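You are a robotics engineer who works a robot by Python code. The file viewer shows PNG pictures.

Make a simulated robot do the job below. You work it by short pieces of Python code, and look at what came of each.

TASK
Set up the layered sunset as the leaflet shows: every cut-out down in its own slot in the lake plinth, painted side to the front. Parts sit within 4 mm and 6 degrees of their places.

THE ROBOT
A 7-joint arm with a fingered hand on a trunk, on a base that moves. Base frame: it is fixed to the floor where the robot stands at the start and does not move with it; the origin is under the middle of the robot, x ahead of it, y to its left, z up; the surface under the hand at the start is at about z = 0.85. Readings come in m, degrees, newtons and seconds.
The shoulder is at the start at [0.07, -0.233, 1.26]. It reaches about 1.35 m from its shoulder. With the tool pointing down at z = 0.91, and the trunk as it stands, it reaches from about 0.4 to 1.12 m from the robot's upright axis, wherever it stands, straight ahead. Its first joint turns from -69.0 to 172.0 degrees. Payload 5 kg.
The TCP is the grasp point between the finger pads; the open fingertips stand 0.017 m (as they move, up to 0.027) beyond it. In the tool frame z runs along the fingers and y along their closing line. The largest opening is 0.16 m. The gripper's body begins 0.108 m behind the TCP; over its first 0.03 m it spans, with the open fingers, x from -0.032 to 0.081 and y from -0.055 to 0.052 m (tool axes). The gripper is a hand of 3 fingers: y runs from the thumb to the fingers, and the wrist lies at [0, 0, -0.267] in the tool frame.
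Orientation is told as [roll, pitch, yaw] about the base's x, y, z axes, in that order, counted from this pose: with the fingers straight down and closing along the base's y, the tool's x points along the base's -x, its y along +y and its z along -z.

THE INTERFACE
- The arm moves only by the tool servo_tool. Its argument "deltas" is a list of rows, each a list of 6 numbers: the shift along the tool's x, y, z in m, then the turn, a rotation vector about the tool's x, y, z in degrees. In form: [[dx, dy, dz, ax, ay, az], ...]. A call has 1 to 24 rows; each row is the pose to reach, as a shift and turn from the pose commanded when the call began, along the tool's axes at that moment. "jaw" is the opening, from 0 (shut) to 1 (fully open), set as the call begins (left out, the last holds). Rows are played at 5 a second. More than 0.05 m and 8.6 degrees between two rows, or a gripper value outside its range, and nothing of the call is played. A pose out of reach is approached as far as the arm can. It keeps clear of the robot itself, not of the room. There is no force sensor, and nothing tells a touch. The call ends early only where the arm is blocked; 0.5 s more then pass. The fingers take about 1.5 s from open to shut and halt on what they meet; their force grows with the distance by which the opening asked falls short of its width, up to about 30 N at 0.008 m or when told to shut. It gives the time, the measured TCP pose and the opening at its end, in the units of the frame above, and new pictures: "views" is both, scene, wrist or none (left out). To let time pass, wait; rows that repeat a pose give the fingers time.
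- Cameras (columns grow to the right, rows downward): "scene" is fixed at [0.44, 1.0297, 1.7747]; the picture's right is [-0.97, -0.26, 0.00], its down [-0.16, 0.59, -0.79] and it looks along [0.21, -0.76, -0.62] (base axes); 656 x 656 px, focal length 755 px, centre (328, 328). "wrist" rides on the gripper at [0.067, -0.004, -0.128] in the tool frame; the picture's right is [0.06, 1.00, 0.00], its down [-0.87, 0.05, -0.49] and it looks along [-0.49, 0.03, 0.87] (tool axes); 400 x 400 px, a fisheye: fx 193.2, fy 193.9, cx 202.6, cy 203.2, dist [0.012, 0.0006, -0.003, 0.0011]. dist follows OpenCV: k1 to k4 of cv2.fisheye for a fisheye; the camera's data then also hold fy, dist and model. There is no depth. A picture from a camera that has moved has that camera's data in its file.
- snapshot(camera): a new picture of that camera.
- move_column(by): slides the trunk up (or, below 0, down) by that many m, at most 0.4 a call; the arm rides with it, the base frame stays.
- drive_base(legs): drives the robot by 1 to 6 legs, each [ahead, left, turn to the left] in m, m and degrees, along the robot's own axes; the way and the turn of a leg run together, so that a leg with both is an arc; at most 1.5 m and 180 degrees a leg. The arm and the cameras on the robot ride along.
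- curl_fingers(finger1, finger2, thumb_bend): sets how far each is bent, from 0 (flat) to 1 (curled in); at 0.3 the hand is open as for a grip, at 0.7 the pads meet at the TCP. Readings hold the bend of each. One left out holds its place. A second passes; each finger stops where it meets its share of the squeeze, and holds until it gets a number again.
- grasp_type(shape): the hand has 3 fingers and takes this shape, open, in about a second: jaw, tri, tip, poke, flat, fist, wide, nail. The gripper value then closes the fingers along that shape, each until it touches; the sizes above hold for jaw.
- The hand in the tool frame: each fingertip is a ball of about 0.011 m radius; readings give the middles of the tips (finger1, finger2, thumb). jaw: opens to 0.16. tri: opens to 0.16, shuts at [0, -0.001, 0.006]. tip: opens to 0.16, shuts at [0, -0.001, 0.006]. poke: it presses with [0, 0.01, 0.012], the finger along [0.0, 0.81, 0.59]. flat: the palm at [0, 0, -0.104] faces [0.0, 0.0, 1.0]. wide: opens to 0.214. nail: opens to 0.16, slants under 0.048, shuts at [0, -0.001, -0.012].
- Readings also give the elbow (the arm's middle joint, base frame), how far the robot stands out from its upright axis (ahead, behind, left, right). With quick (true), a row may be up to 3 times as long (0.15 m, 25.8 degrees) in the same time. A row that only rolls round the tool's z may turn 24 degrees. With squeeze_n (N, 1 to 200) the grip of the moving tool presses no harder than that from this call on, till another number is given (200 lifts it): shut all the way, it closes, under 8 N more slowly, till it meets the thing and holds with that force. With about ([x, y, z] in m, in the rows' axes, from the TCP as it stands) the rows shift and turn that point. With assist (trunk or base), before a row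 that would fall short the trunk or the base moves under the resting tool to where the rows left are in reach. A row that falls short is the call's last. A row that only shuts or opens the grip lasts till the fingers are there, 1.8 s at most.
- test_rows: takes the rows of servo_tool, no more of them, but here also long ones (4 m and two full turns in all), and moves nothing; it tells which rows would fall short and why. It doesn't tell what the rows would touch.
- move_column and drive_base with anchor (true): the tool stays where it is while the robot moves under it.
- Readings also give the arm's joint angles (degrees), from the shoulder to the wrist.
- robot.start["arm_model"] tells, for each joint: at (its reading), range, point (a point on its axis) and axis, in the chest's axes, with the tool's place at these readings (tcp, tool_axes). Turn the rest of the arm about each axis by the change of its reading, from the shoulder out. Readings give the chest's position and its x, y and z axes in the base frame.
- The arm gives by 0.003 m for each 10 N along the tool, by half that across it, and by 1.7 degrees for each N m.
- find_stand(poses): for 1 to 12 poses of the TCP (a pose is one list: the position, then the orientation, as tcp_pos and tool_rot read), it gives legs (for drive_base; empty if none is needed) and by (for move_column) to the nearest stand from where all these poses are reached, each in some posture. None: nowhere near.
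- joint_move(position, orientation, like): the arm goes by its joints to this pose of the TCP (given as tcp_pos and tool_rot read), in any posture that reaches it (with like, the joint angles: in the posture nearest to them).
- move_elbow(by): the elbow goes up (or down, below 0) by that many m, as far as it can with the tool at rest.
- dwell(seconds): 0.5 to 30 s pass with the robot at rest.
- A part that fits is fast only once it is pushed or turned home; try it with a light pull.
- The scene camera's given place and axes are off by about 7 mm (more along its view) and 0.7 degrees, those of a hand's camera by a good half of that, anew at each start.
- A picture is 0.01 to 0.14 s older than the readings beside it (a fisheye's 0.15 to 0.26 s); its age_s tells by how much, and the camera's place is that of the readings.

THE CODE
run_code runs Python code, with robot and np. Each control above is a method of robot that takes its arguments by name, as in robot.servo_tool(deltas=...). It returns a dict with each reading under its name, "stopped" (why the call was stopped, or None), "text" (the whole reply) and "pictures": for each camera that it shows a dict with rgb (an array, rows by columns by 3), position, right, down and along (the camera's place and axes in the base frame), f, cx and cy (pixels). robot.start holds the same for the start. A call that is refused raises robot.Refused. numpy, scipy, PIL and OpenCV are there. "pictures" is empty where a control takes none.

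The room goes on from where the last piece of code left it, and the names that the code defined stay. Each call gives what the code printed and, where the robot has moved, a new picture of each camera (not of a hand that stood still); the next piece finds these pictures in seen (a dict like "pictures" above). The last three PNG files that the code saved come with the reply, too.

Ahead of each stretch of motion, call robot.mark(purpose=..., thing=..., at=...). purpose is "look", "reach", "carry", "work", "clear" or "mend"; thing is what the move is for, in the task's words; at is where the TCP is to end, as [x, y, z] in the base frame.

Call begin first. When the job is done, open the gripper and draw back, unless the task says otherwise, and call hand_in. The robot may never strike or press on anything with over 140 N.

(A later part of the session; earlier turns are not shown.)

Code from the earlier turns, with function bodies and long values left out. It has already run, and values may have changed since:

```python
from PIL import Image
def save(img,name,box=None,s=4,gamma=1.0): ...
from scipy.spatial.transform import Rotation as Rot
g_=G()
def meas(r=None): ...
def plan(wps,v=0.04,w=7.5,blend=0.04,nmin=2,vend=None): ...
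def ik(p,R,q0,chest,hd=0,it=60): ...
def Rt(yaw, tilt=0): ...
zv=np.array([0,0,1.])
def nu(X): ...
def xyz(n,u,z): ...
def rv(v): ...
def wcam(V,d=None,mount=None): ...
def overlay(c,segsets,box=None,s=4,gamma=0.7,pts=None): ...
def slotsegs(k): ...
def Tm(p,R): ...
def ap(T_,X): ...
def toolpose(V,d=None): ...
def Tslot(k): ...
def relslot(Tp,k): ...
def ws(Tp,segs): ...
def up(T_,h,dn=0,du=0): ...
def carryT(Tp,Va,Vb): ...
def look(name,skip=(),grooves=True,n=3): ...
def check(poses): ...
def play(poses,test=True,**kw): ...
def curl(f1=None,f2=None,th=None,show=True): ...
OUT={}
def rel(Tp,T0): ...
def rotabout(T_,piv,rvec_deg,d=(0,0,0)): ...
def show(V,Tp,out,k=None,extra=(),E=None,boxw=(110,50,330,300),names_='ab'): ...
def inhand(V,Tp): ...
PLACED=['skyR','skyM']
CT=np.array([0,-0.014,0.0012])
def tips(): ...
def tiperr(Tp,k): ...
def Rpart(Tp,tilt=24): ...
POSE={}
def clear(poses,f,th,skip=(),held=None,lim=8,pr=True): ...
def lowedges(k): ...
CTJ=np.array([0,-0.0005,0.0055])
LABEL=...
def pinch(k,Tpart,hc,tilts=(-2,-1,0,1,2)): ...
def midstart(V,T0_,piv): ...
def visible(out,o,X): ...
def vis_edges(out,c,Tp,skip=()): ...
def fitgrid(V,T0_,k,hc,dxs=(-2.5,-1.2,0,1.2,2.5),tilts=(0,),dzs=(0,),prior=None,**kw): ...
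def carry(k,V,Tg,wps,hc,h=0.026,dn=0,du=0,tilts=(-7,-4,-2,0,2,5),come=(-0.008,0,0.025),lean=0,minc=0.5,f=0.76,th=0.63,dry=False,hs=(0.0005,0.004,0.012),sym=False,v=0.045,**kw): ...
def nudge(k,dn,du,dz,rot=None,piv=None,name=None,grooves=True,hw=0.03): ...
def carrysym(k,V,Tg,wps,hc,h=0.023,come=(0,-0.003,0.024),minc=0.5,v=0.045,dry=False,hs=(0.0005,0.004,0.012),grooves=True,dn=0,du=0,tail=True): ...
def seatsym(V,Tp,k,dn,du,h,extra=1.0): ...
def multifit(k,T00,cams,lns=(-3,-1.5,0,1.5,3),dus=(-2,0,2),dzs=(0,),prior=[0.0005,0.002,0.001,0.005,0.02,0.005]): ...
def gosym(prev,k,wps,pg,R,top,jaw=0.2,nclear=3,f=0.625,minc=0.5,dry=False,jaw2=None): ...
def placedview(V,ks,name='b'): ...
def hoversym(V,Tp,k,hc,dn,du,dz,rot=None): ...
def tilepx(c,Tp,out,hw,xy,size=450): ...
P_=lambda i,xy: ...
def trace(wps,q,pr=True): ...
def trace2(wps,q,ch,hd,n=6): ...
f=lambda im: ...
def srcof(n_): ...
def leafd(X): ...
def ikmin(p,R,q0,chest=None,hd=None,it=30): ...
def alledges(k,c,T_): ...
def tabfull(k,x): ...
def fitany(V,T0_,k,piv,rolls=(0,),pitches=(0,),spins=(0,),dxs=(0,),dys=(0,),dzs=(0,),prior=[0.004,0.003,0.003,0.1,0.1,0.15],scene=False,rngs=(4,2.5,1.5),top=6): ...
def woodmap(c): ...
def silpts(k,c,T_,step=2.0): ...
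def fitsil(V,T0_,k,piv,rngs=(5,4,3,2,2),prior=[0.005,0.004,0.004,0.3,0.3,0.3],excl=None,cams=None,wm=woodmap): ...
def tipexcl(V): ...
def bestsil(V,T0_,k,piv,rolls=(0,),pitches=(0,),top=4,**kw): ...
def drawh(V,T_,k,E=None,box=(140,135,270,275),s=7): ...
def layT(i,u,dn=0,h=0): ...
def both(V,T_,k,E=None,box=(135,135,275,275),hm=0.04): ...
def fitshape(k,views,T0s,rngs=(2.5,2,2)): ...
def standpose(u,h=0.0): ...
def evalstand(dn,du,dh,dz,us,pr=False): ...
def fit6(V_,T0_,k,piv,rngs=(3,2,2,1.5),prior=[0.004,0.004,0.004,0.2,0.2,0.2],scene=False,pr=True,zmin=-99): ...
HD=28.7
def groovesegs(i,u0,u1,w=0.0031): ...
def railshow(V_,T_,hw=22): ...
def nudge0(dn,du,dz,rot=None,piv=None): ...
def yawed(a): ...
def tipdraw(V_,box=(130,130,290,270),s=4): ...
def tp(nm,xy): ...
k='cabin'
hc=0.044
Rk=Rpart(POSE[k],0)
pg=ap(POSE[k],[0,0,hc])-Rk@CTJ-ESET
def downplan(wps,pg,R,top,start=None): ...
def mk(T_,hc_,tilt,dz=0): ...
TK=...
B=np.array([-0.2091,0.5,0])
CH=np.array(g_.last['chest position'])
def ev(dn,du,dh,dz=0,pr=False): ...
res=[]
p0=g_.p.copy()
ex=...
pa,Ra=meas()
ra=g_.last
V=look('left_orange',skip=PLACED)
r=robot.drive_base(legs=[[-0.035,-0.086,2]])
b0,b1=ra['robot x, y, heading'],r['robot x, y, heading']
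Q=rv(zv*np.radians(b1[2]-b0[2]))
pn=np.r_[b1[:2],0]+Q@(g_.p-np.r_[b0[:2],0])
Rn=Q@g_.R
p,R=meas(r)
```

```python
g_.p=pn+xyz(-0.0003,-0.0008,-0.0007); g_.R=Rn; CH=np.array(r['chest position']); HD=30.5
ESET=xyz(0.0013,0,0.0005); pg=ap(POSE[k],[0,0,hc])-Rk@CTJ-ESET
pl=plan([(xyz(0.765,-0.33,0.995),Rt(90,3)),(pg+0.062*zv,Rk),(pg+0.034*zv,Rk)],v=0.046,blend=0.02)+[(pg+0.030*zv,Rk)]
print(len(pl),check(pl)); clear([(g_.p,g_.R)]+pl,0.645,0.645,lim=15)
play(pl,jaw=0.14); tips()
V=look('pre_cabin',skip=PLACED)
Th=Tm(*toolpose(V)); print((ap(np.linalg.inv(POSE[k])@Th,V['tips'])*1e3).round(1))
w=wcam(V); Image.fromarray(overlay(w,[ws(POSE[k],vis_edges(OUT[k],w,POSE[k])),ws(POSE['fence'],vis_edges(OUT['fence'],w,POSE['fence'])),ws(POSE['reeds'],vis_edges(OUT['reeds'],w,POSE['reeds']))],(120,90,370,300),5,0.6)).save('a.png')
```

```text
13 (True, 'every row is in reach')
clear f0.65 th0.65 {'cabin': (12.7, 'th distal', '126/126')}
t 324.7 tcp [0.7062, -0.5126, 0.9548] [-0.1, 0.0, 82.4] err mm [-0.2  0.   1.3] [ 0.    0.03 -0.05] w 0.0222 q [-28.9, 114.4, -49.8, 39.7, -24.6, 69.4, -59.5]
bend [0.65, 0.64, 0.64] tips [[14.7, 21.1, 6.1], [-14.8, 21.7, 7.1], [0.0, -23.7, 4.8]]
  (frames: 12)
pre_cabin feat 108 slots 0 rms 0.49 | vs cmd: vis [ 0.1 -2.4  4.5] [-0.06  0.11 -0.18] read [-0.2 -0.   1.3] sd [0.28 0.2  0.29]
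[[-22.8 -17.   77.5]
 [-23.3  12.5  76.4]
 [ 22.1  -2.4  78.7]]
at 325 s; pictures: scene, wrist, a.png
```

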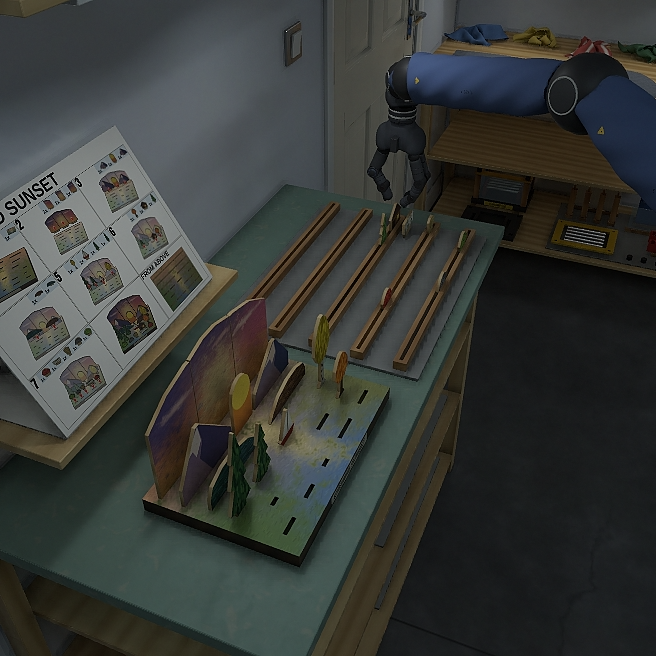

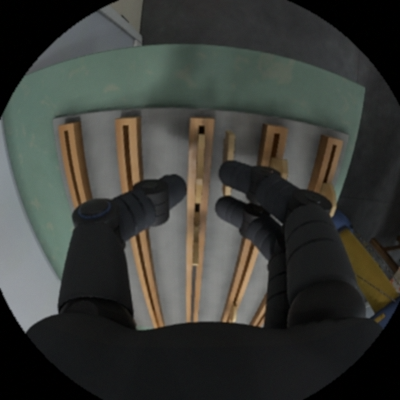

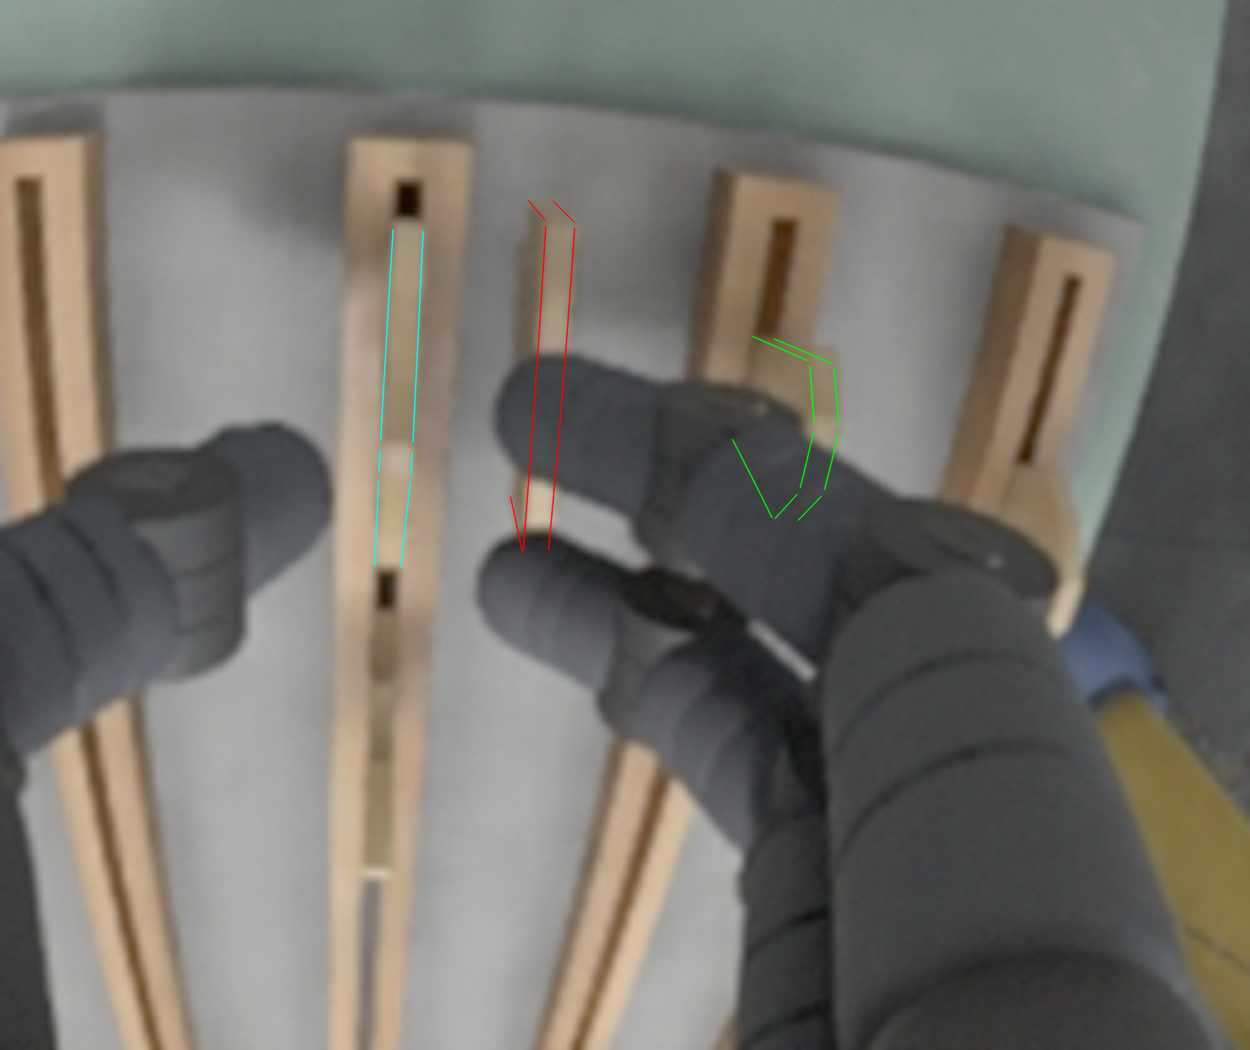

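```python
pg2=pg+xyz(0.0007,0.001,-0.0008)
play([(pg2+h*1e-3*zv,Rk) for h in(24,13,5,1.5,0)]); tips()
V=look('at_cabin',skip=PLACED)
Th=Tm(*toolpose(V)); print((ap(np.linalg.inv(POSE[k])@Th,V['tips'])*1e3).round(1))
w=wcam(V); Image.fromarray(overlay(w,[ws(POSE[k],vis_edges(OUT[k],w,POSE[k])),ws(POSE['fence'],vis_edges(OUT['fence'],w,POSE['fence'])),ws(POSE['reeds'],vis_edges(OUT['reeds'],w,POSE['reeds']))],(120,90,370,300),4,0.6)).save('a.png')
save(V['scene']['rgb'],'b.png',box=(365,180,445,250),s=12,gamma=0.6)
```

```text
t 326.6 tcp [0.7073, -0.5105, 0.9244] [-0.1, 0.1, 82.4] err mm [0.1 1.2 1.7] [-0.09  0.05 -0.05] w 0.0222 q [-30.1, 113.3, -48.2, 40.7, -23.8, 67.2, -58.6]
bend [0.65, 0.64, 0.64] tips [[14.7, 21.1, 6.1], [-14.8, 21.7, 7.1], [0.0, -23.7, 4.8]]
  (frames: 7)
at_cabin feat 104 slots 0 rms 0.71 | vs cmd: vis [-0.1  0.2  2. ] [-0.2  -0.06 -0.19] read [-0.1  1.2  1.7] sd [0.19 0.14 0.23]
[[-22.3 -13.5  44.1]
 [-22.8  16.   43. ]
 [ 22.5   1.1  45.4]]
at 327 s; pictures: scene, wrist, a.png, b.png
```

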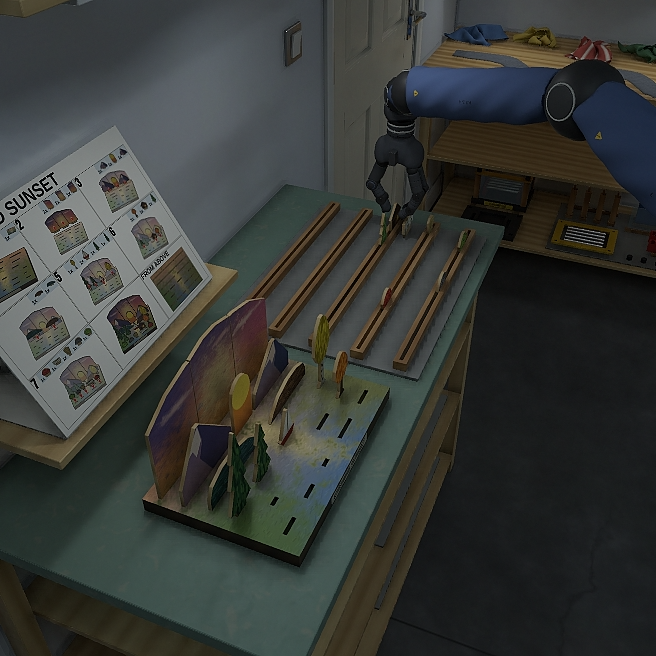

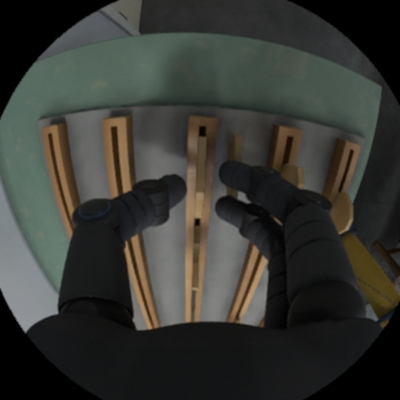

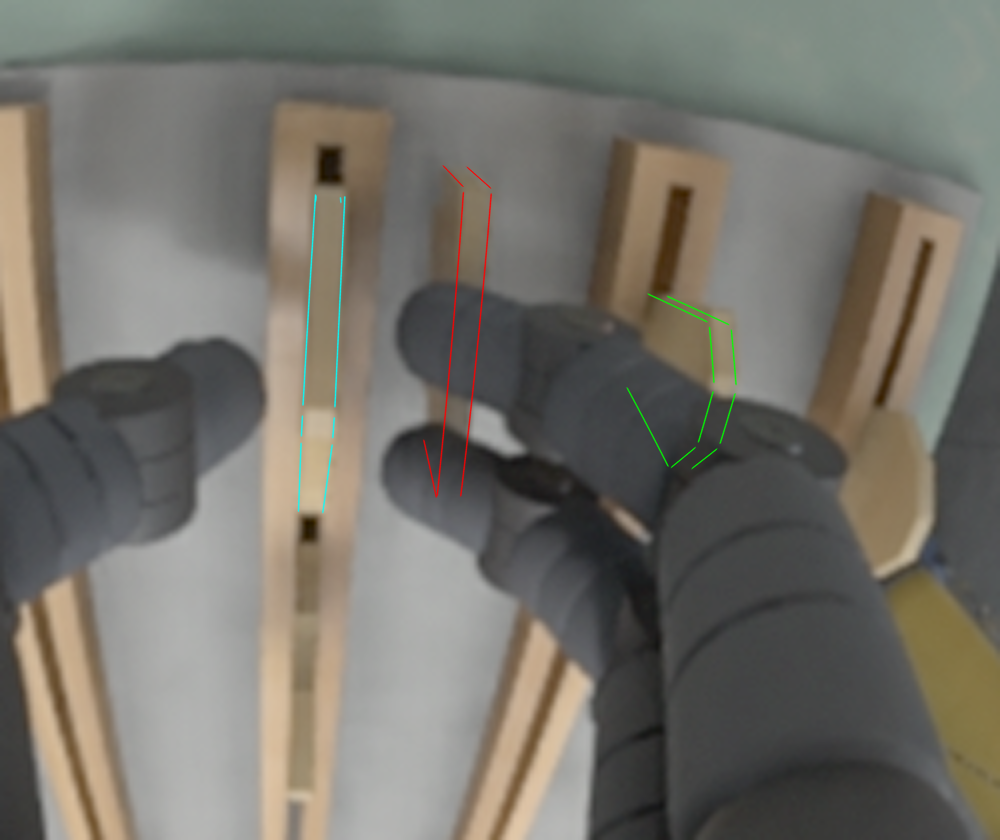

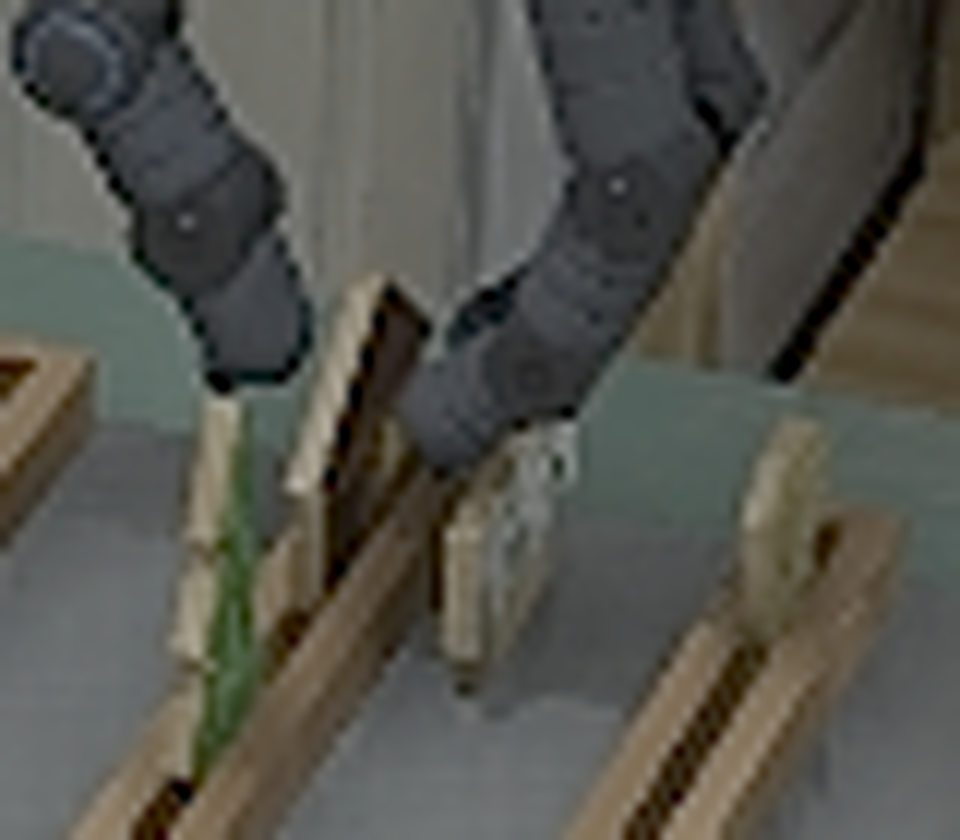

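```python
Vh=pinch(k,POSE[k],hc)
Tg=fitgrid(Vh,midstart(Vh,POSE[k],-0.005),k,hc,dxs=(-1,0,1),tilts=(-2,0,2)); inhand(Vh,Tg); print(rel(Tg,POSE[k]))
show(Vh,Tg,OUT[k],k)
wps=[(g_.p+xyz(0,0,0.062),g_.R),(xyz(0.725,-0.35,1.015),None),(xyz(0.668,0.10,1.062),None),(xyz(0.665,0.235,1.062),None)]
carrysym(k,Vh,Tg,wps,hc,dry=True)
```

```text
bend [0.7, 0.7, 0.7] tips [[15.4, 10.9, 5.9], [-14.6, 10.9, 7.0], [0.5, -13.0, 5.5]]
  (frames: 12)
held_cabin feat 98 slots 0 rms 0.72 | vs cmd: vis [0.2 0.8 2. ] [-0.2  -0.03 -0.14] read [-0.   1.2  1.7] sd [0.22 0.17 0.23]
[(0.96, -1, 0, 0), (0.96, -1, -2, 0), (1.03, 1, -2, 0), (1.06, 1, 2, 0), (1.14, 0, -2, 0), (1.22, 1, 0, 0), (1.23, -1, 2, 0)]
fit n [42, 42] med 0.47 shift [-0.   0.2  0.2] [0.16 0.11 0.04]
in hand: tilt -0.1 yaw -1.1 C [-1.  -0.3  1.2] h 48.2
(array([-0.55,  3.25,  0.76]), array([ 0.61, -0.11,  0.99]))
clear f0.69 th0.69 {'rail2': (-10.6, 'PART', '0/220'), 'plinth': (1.9, 'PART', '220/220'), 'orange': (6.5, 'PART', '214/220')}
NOT MOVED {} 25 (True, 'every row is in reach')
at 328 s; pictures: scene, wrist, a.png
```

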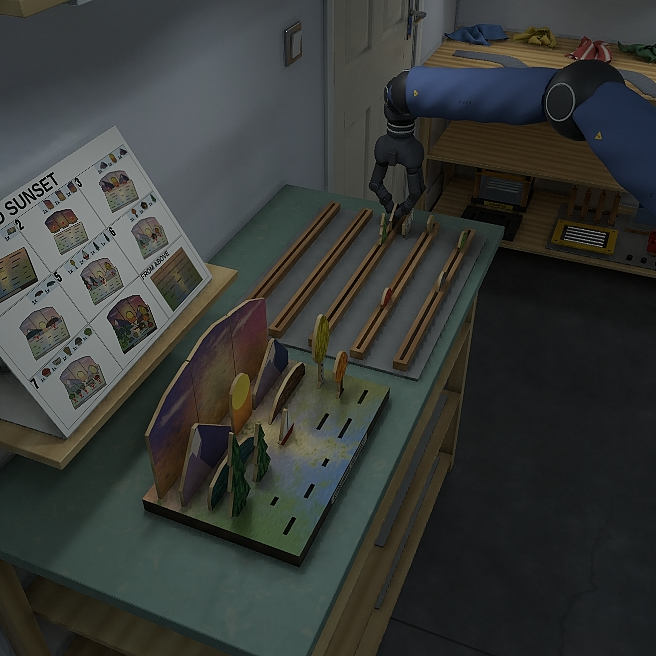

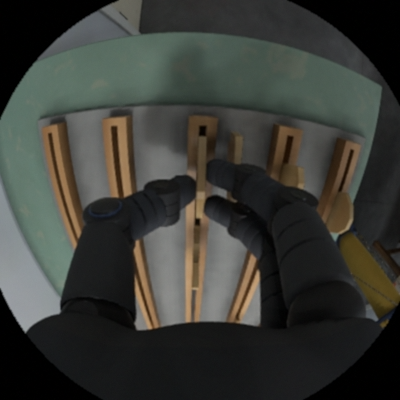

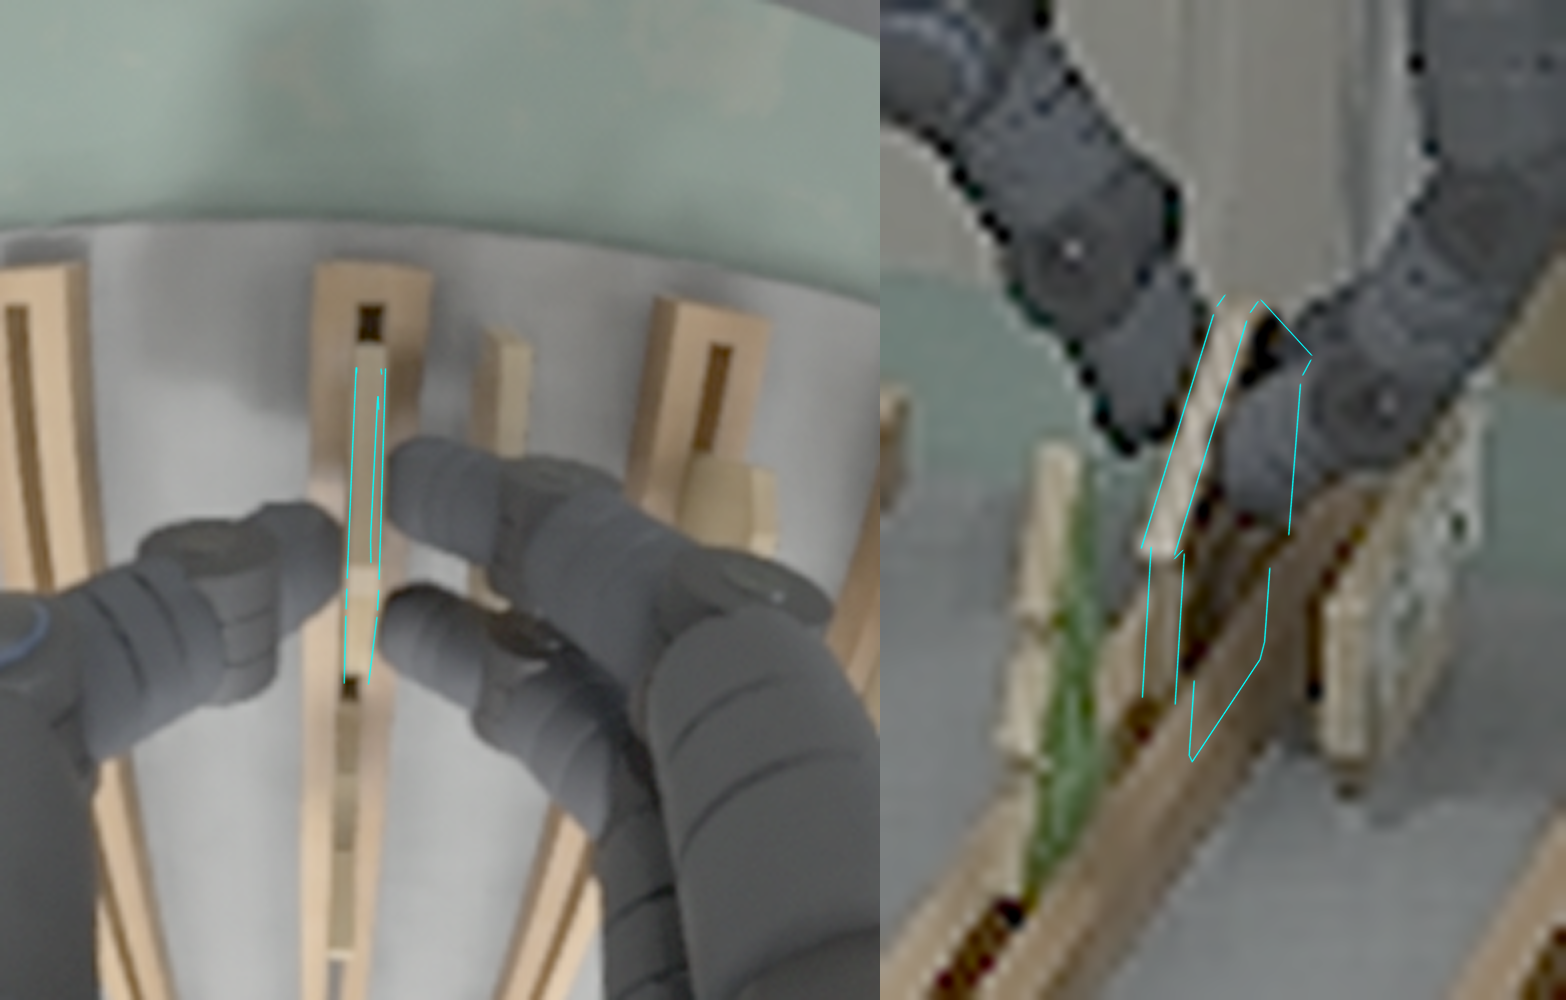

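```python
Tg=rotabout(POSE[k],0.0,[0,-0.1,0.5],(-0.5,0.3,0.3))
wps=[(g_.p+xyz(0,0,0.062),g_.R),(xyz(0.725,-0.35,1.015),None),(xyz(0.666,0.10,1.062),None),(xyz(0.663,0.262,1.062),None)]
Vo,To=carrysym(k,Vh,Tg,wps,hc,come=(0,0.005,0.024),h=0.0235)
if Vo is not None: POSE.pop(k)
```

```text
clear f0.69 th0.69 {'rail2': (-10.8, 'PART', '0/216'), 'plinth': (2.4, 'PART', '216/216'), 'orange': (7.0, 'PART', '216/216')}
t 335.2 tcp [0.6917, 0.1628, 0.9499] [0.2, -0.1, 81.7] err mm [-1.1  3.6  0.7] [ 0.11  0.08 -0.18] w 0.0 q [-21.9, 130.4, -1.9, 104.5, -52.4, 28.7, -19.3]
bend [0.7, 0.7, 0.7] tips [[15.4, 10.9, 5.9], [-15.4, 9.6, 7.2], [0.2, -11.8, 4.6]]
  (frames: 12)
over_cabin feat 5 slots 5 rms 0.53 | vs cmd: vis [-0.4  1.8  1.9] [ 0.04  0.14 -0.1 ] read [-1.6  3.4  0.7] sd [0.23 0.31 0.44]
prev-fit REL (array([-0.69,  1.22, 23.41]), array([0.24, 0.17, 0.04])) TIP [-0.74  1.29  7.11]
at 335 s; pictures: scene, wrist, b.png, a.png
```

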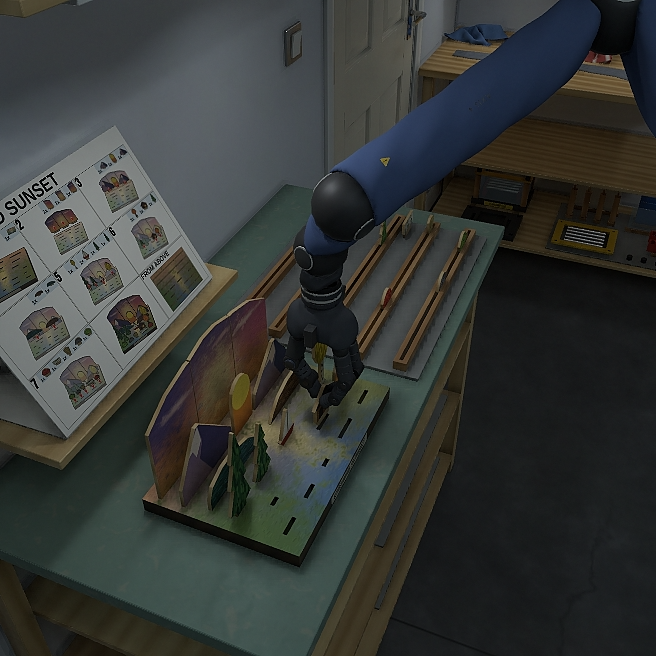

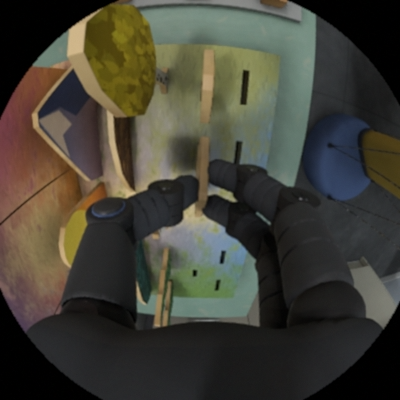

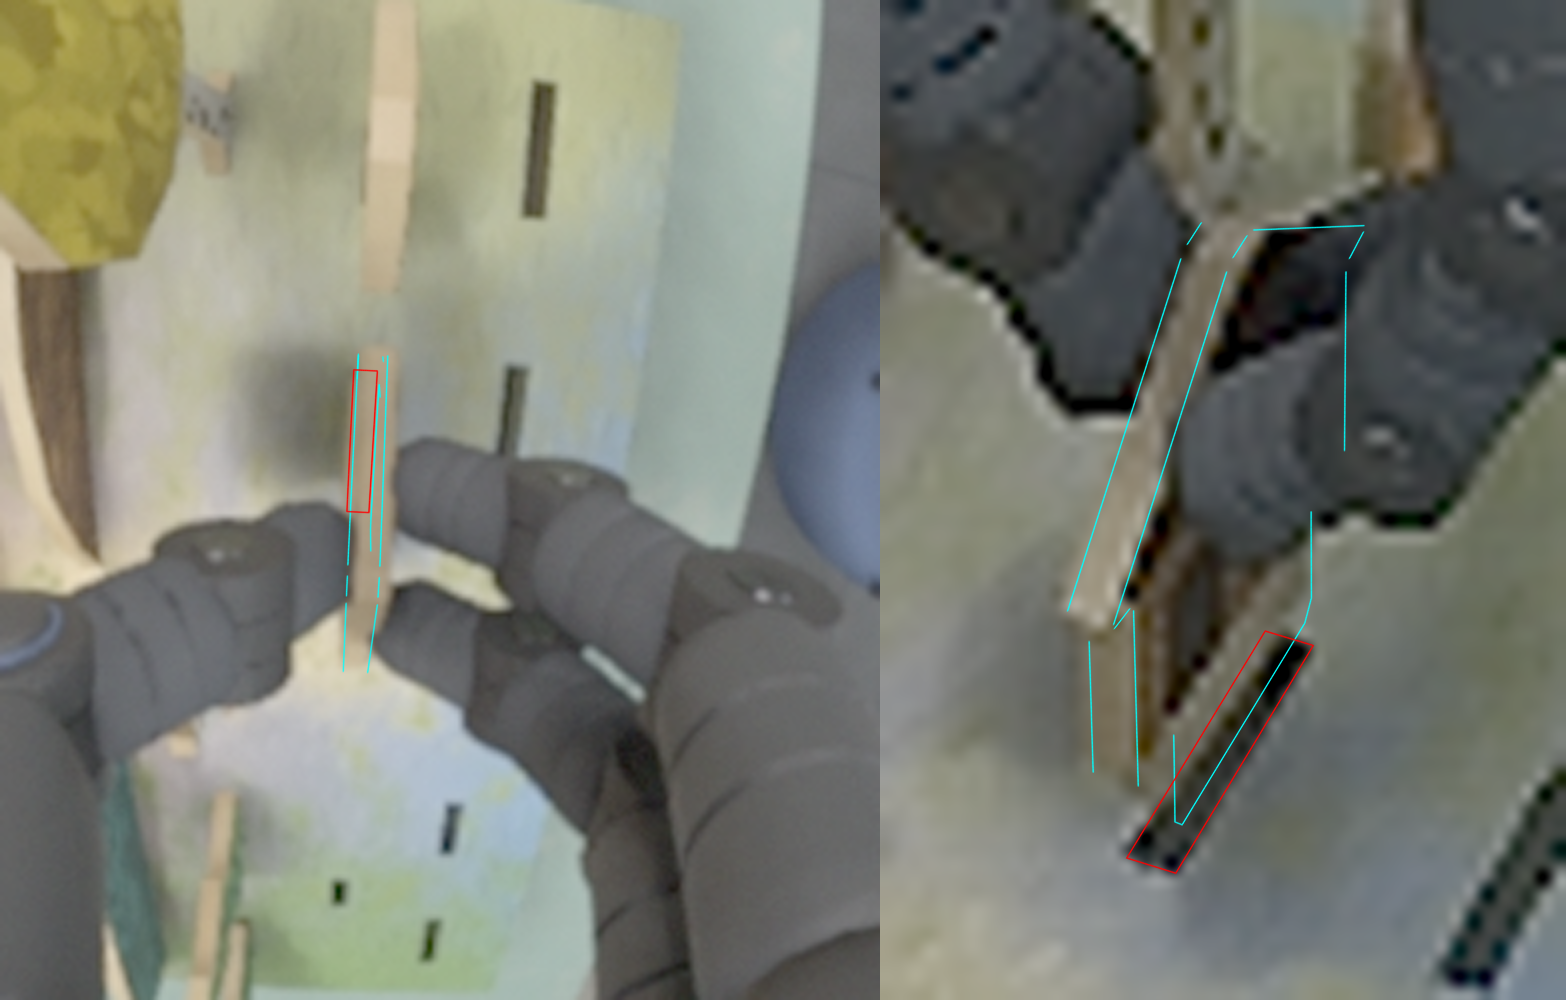

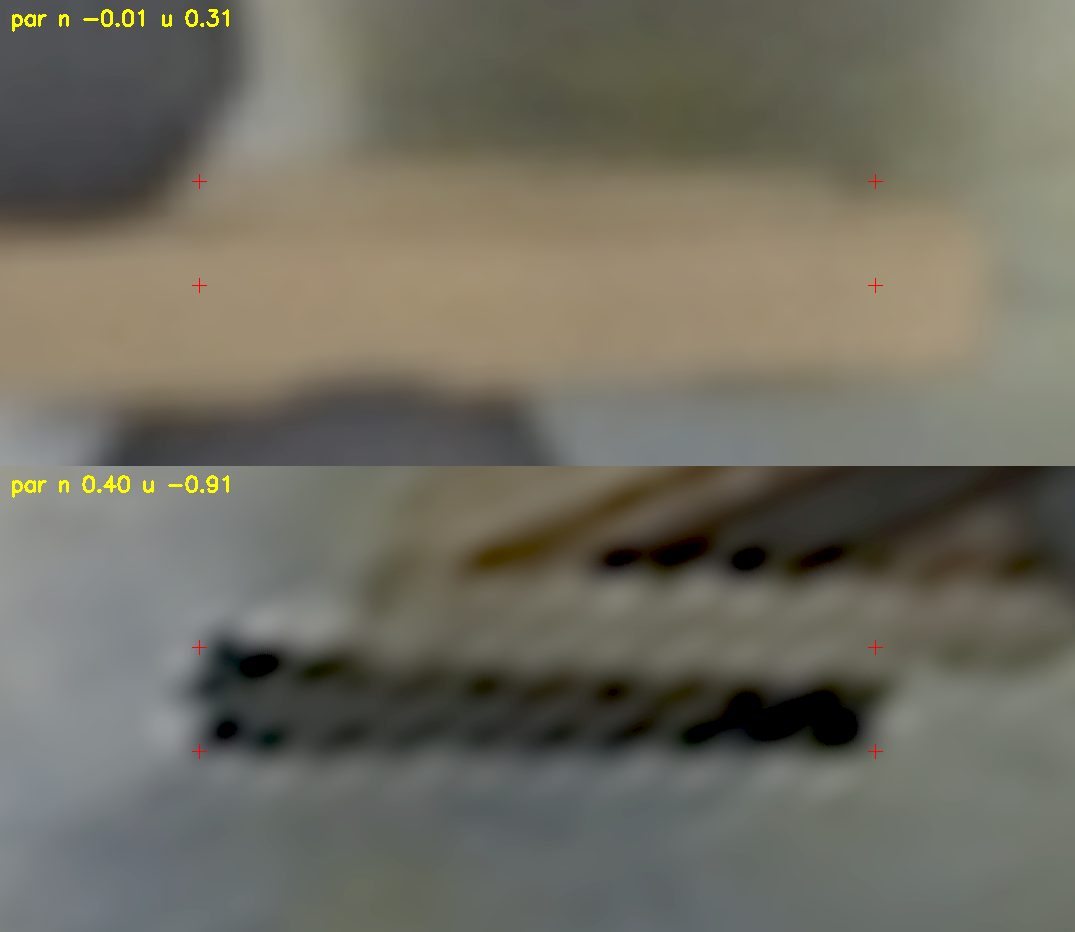

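```python
T1=fitgrid(Vo,To,k,hc,dxs=(-1.2,0),tilts=(-6,-4,-2),prior=[0.002,0.001,0.001,0.012,0.04,0.03])
print(relslot(T1,k),tiperr(T1,k)); inhand(Vo,T1); show(Vo,T1,OUT[k],k,slotsegs(k))
```

```text
[(1.34, -1.2, -6, 0), (1.38, -1.2, -4, 0), (1.4, 0, -4, 0), (1.5, -1.2, -2, 0), (1.61, 0, -2, 0), (1.92, 0, -6, 0)]
fit n [36, 40] med 0.66 shift [ 0.  -0.4 -0.2] [-0.28 -0.36 -0.03]
(array([ 1.61, -2.12, 22.92]), array([-0.63, -3.87, -2.13])) [ 2.7  -2.32  6.66]
in hand: tilt -4.1 yaw 1.5 C [4.  0.8 1.2] h 49.3
at 335 s; pictures: a.png
```

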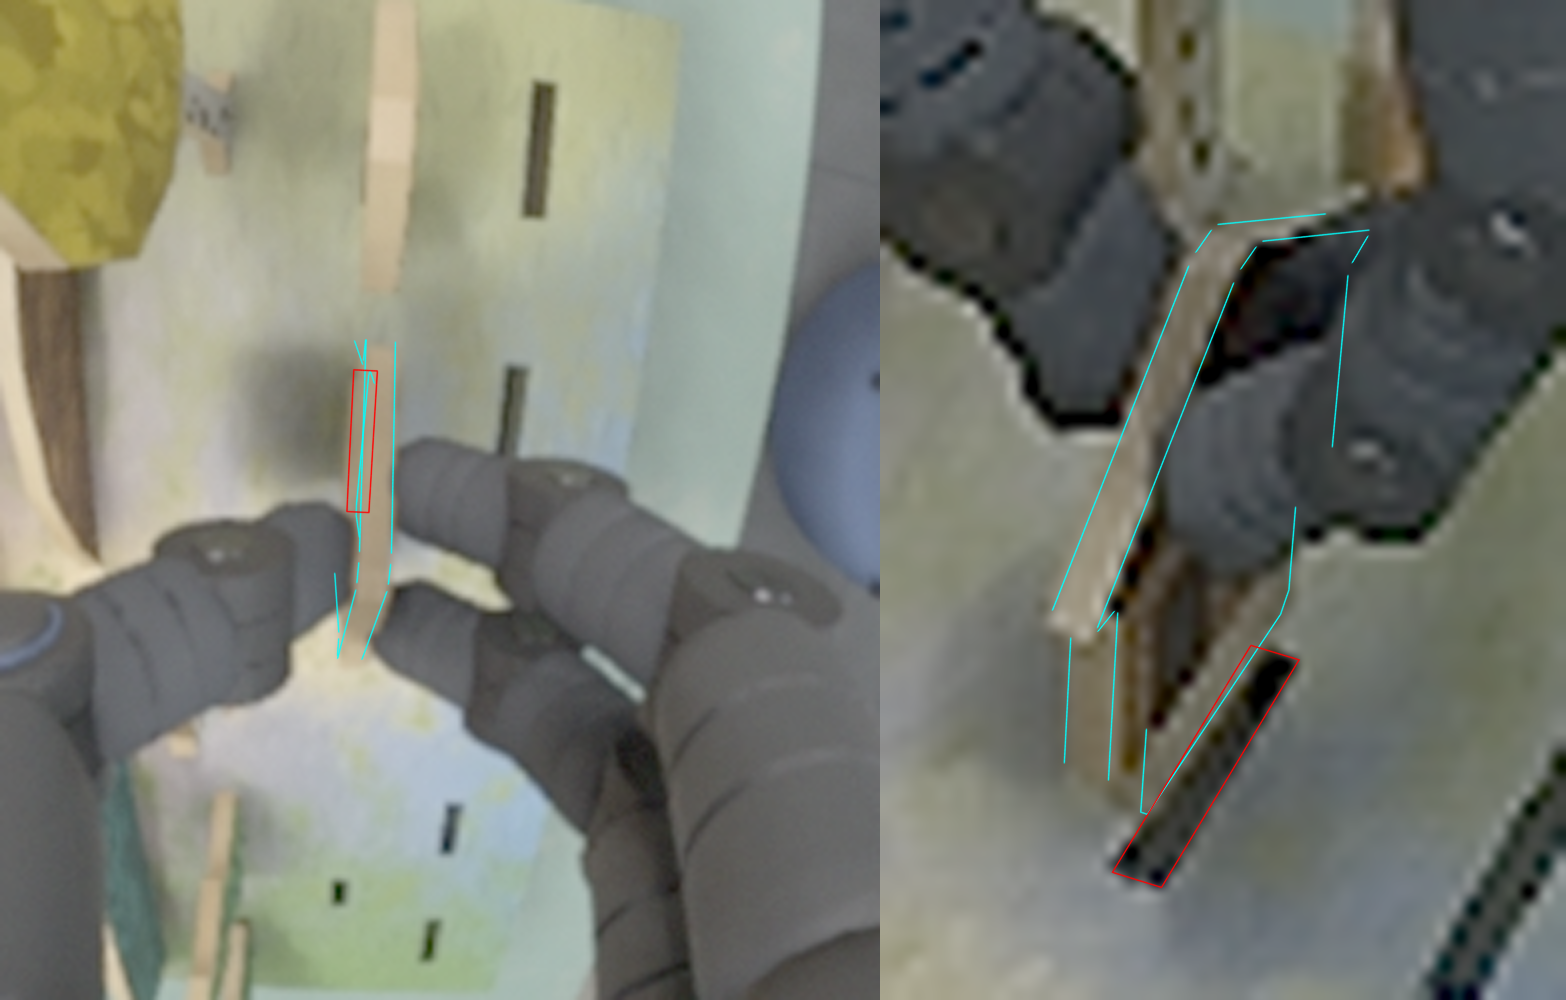

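```python
T1b=up(Tslot(k),0.0234,0.0006,0.0012)@Tm([0,0,0],rv(np.radians([0,-3.5,-1.6]))); print(tiperr(T1b,k))
Vo2,To2=hoversym(Vo,T1b,k,hc,-1.5,-1.1,-3.6,rot=(0,3.4,1.6))
```

```text
[1.6  1.18 7.13]
t 336.5 tcp [0.6944, 0.158, 0.9466] [3.4, -0.2, 83.4] err mm [-0.6  0.2  0.9] [ 0.15 -0.12 -0.08] w 0.0 q [-24.1, 131.1, -1.7, 102.0, -52.5, 32.8, -22.5]
  (frames: 12)
hover_cabin feat 8 slots 6 rms 0.55 | vs cmd: vis [-0.8  0.1  1.4] [ 0.15 -0.15  0.04] read [-0.6  0.1  0.9] sd [0.21 0.29 0.28]
bend [0.7, 0.7, 0.7] tips [[15.4, 10.9, 5.9], [-15.4, 9.6, 7.2], [0.2, -11.8, 4.6]]
prev (array([-0.12, -1.51, 19.3 ]), array([ 0.14, -0.39,  0.14])) [-0.01 -1.47  3.  ]
fit n [38, 36] med 0.88 shift [ 1.  -2.5  0.4] [-0.11  1.7  -0.93]
(array([-0.45, -4.1 , 19.73]), array([ 0.03,  1.31, -0.79])) [-0.82 -4.09  3.43]
at 337 s; pictures: scene, wrist, a.png, b.png
```

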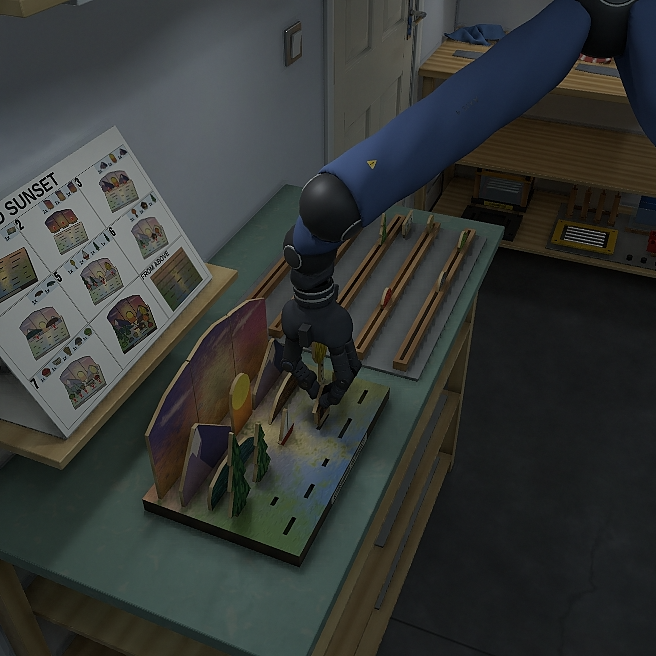

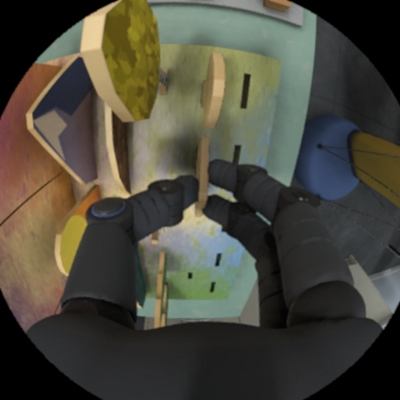

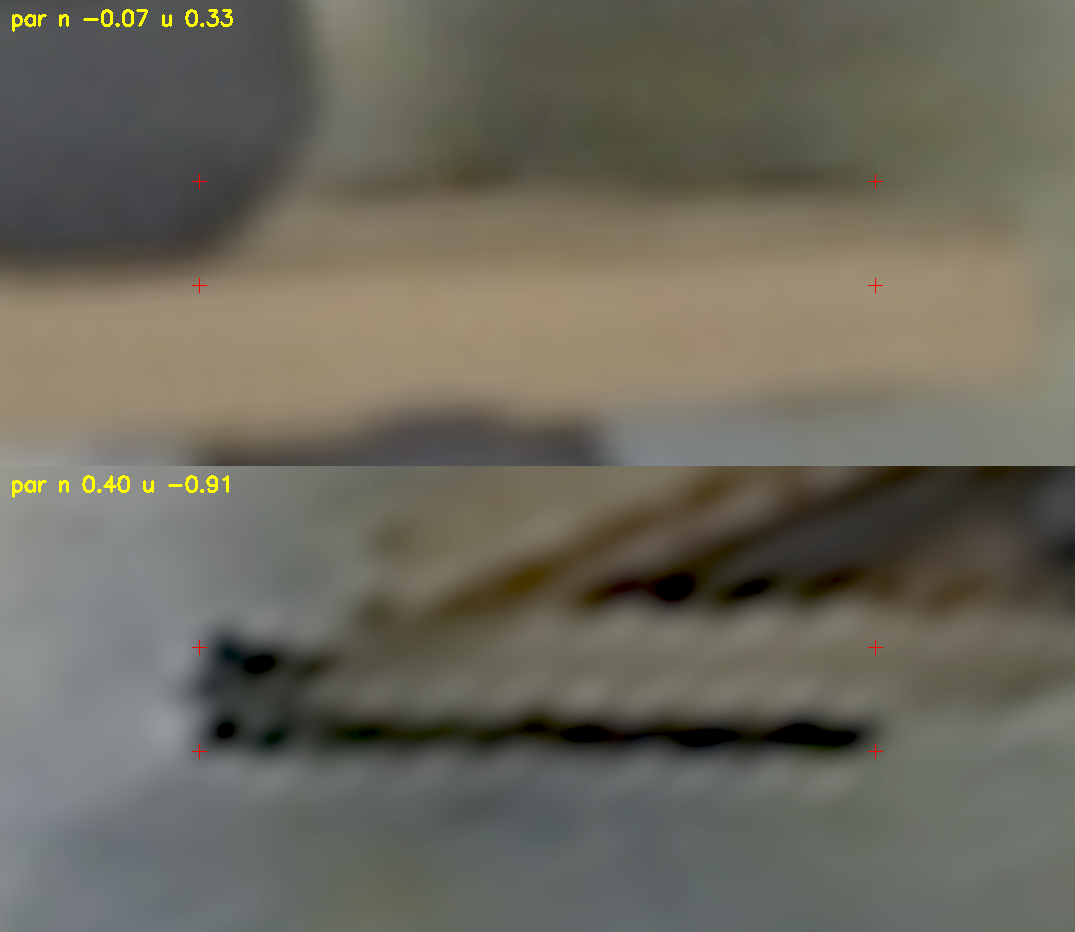

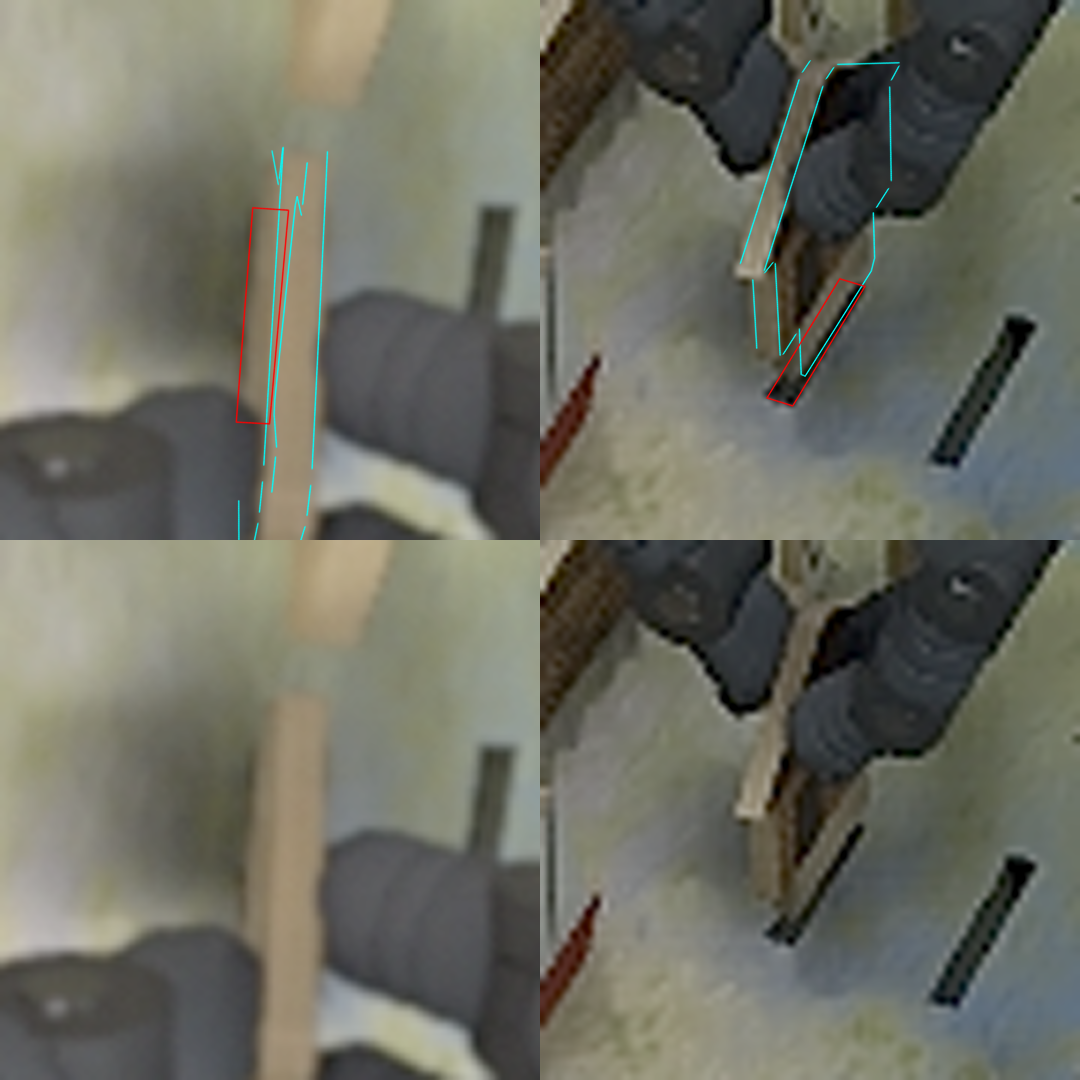

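```python
Tprev=carryT(T1b,Vo,Vo2)
Vi,Ti=seatsym(Vo2,Tprev,k,0.0,1.9,19.3)
```

```text
t 338.2 tcp [0.6927, 0.1619, 0.9265] [3.4, -0.2, 83.4] err mm [-2.5  2.2  1.1] [ 0.15 -0.12 -0.08] w 0.0009 q [-25.7, 130.4, -1.3, 102.2, -51.6, 31.3, -21.9]
  (frames: 8)
in_cabin feat 6 slots 6 rms 0.59 | vs cmd: vis [-0.2 -0.   3.5] [ 0.16 -0.04  0.04] read [-2.8  1.8  1.1] sd [0.2  0.28 0.42]
bend [0.7, 0.7, 0.7] tips [[15.4, 10.9, 5.9], [-15.4, 9.6, 7.2], [0.2, -11.8, 4.6]]
carried REL (array([0.39, 0.32, 1.12]), array([ 0.15, -0.28,  0.14]))
at 338 s; pictures: scene, wrist, a.png, b.png
```

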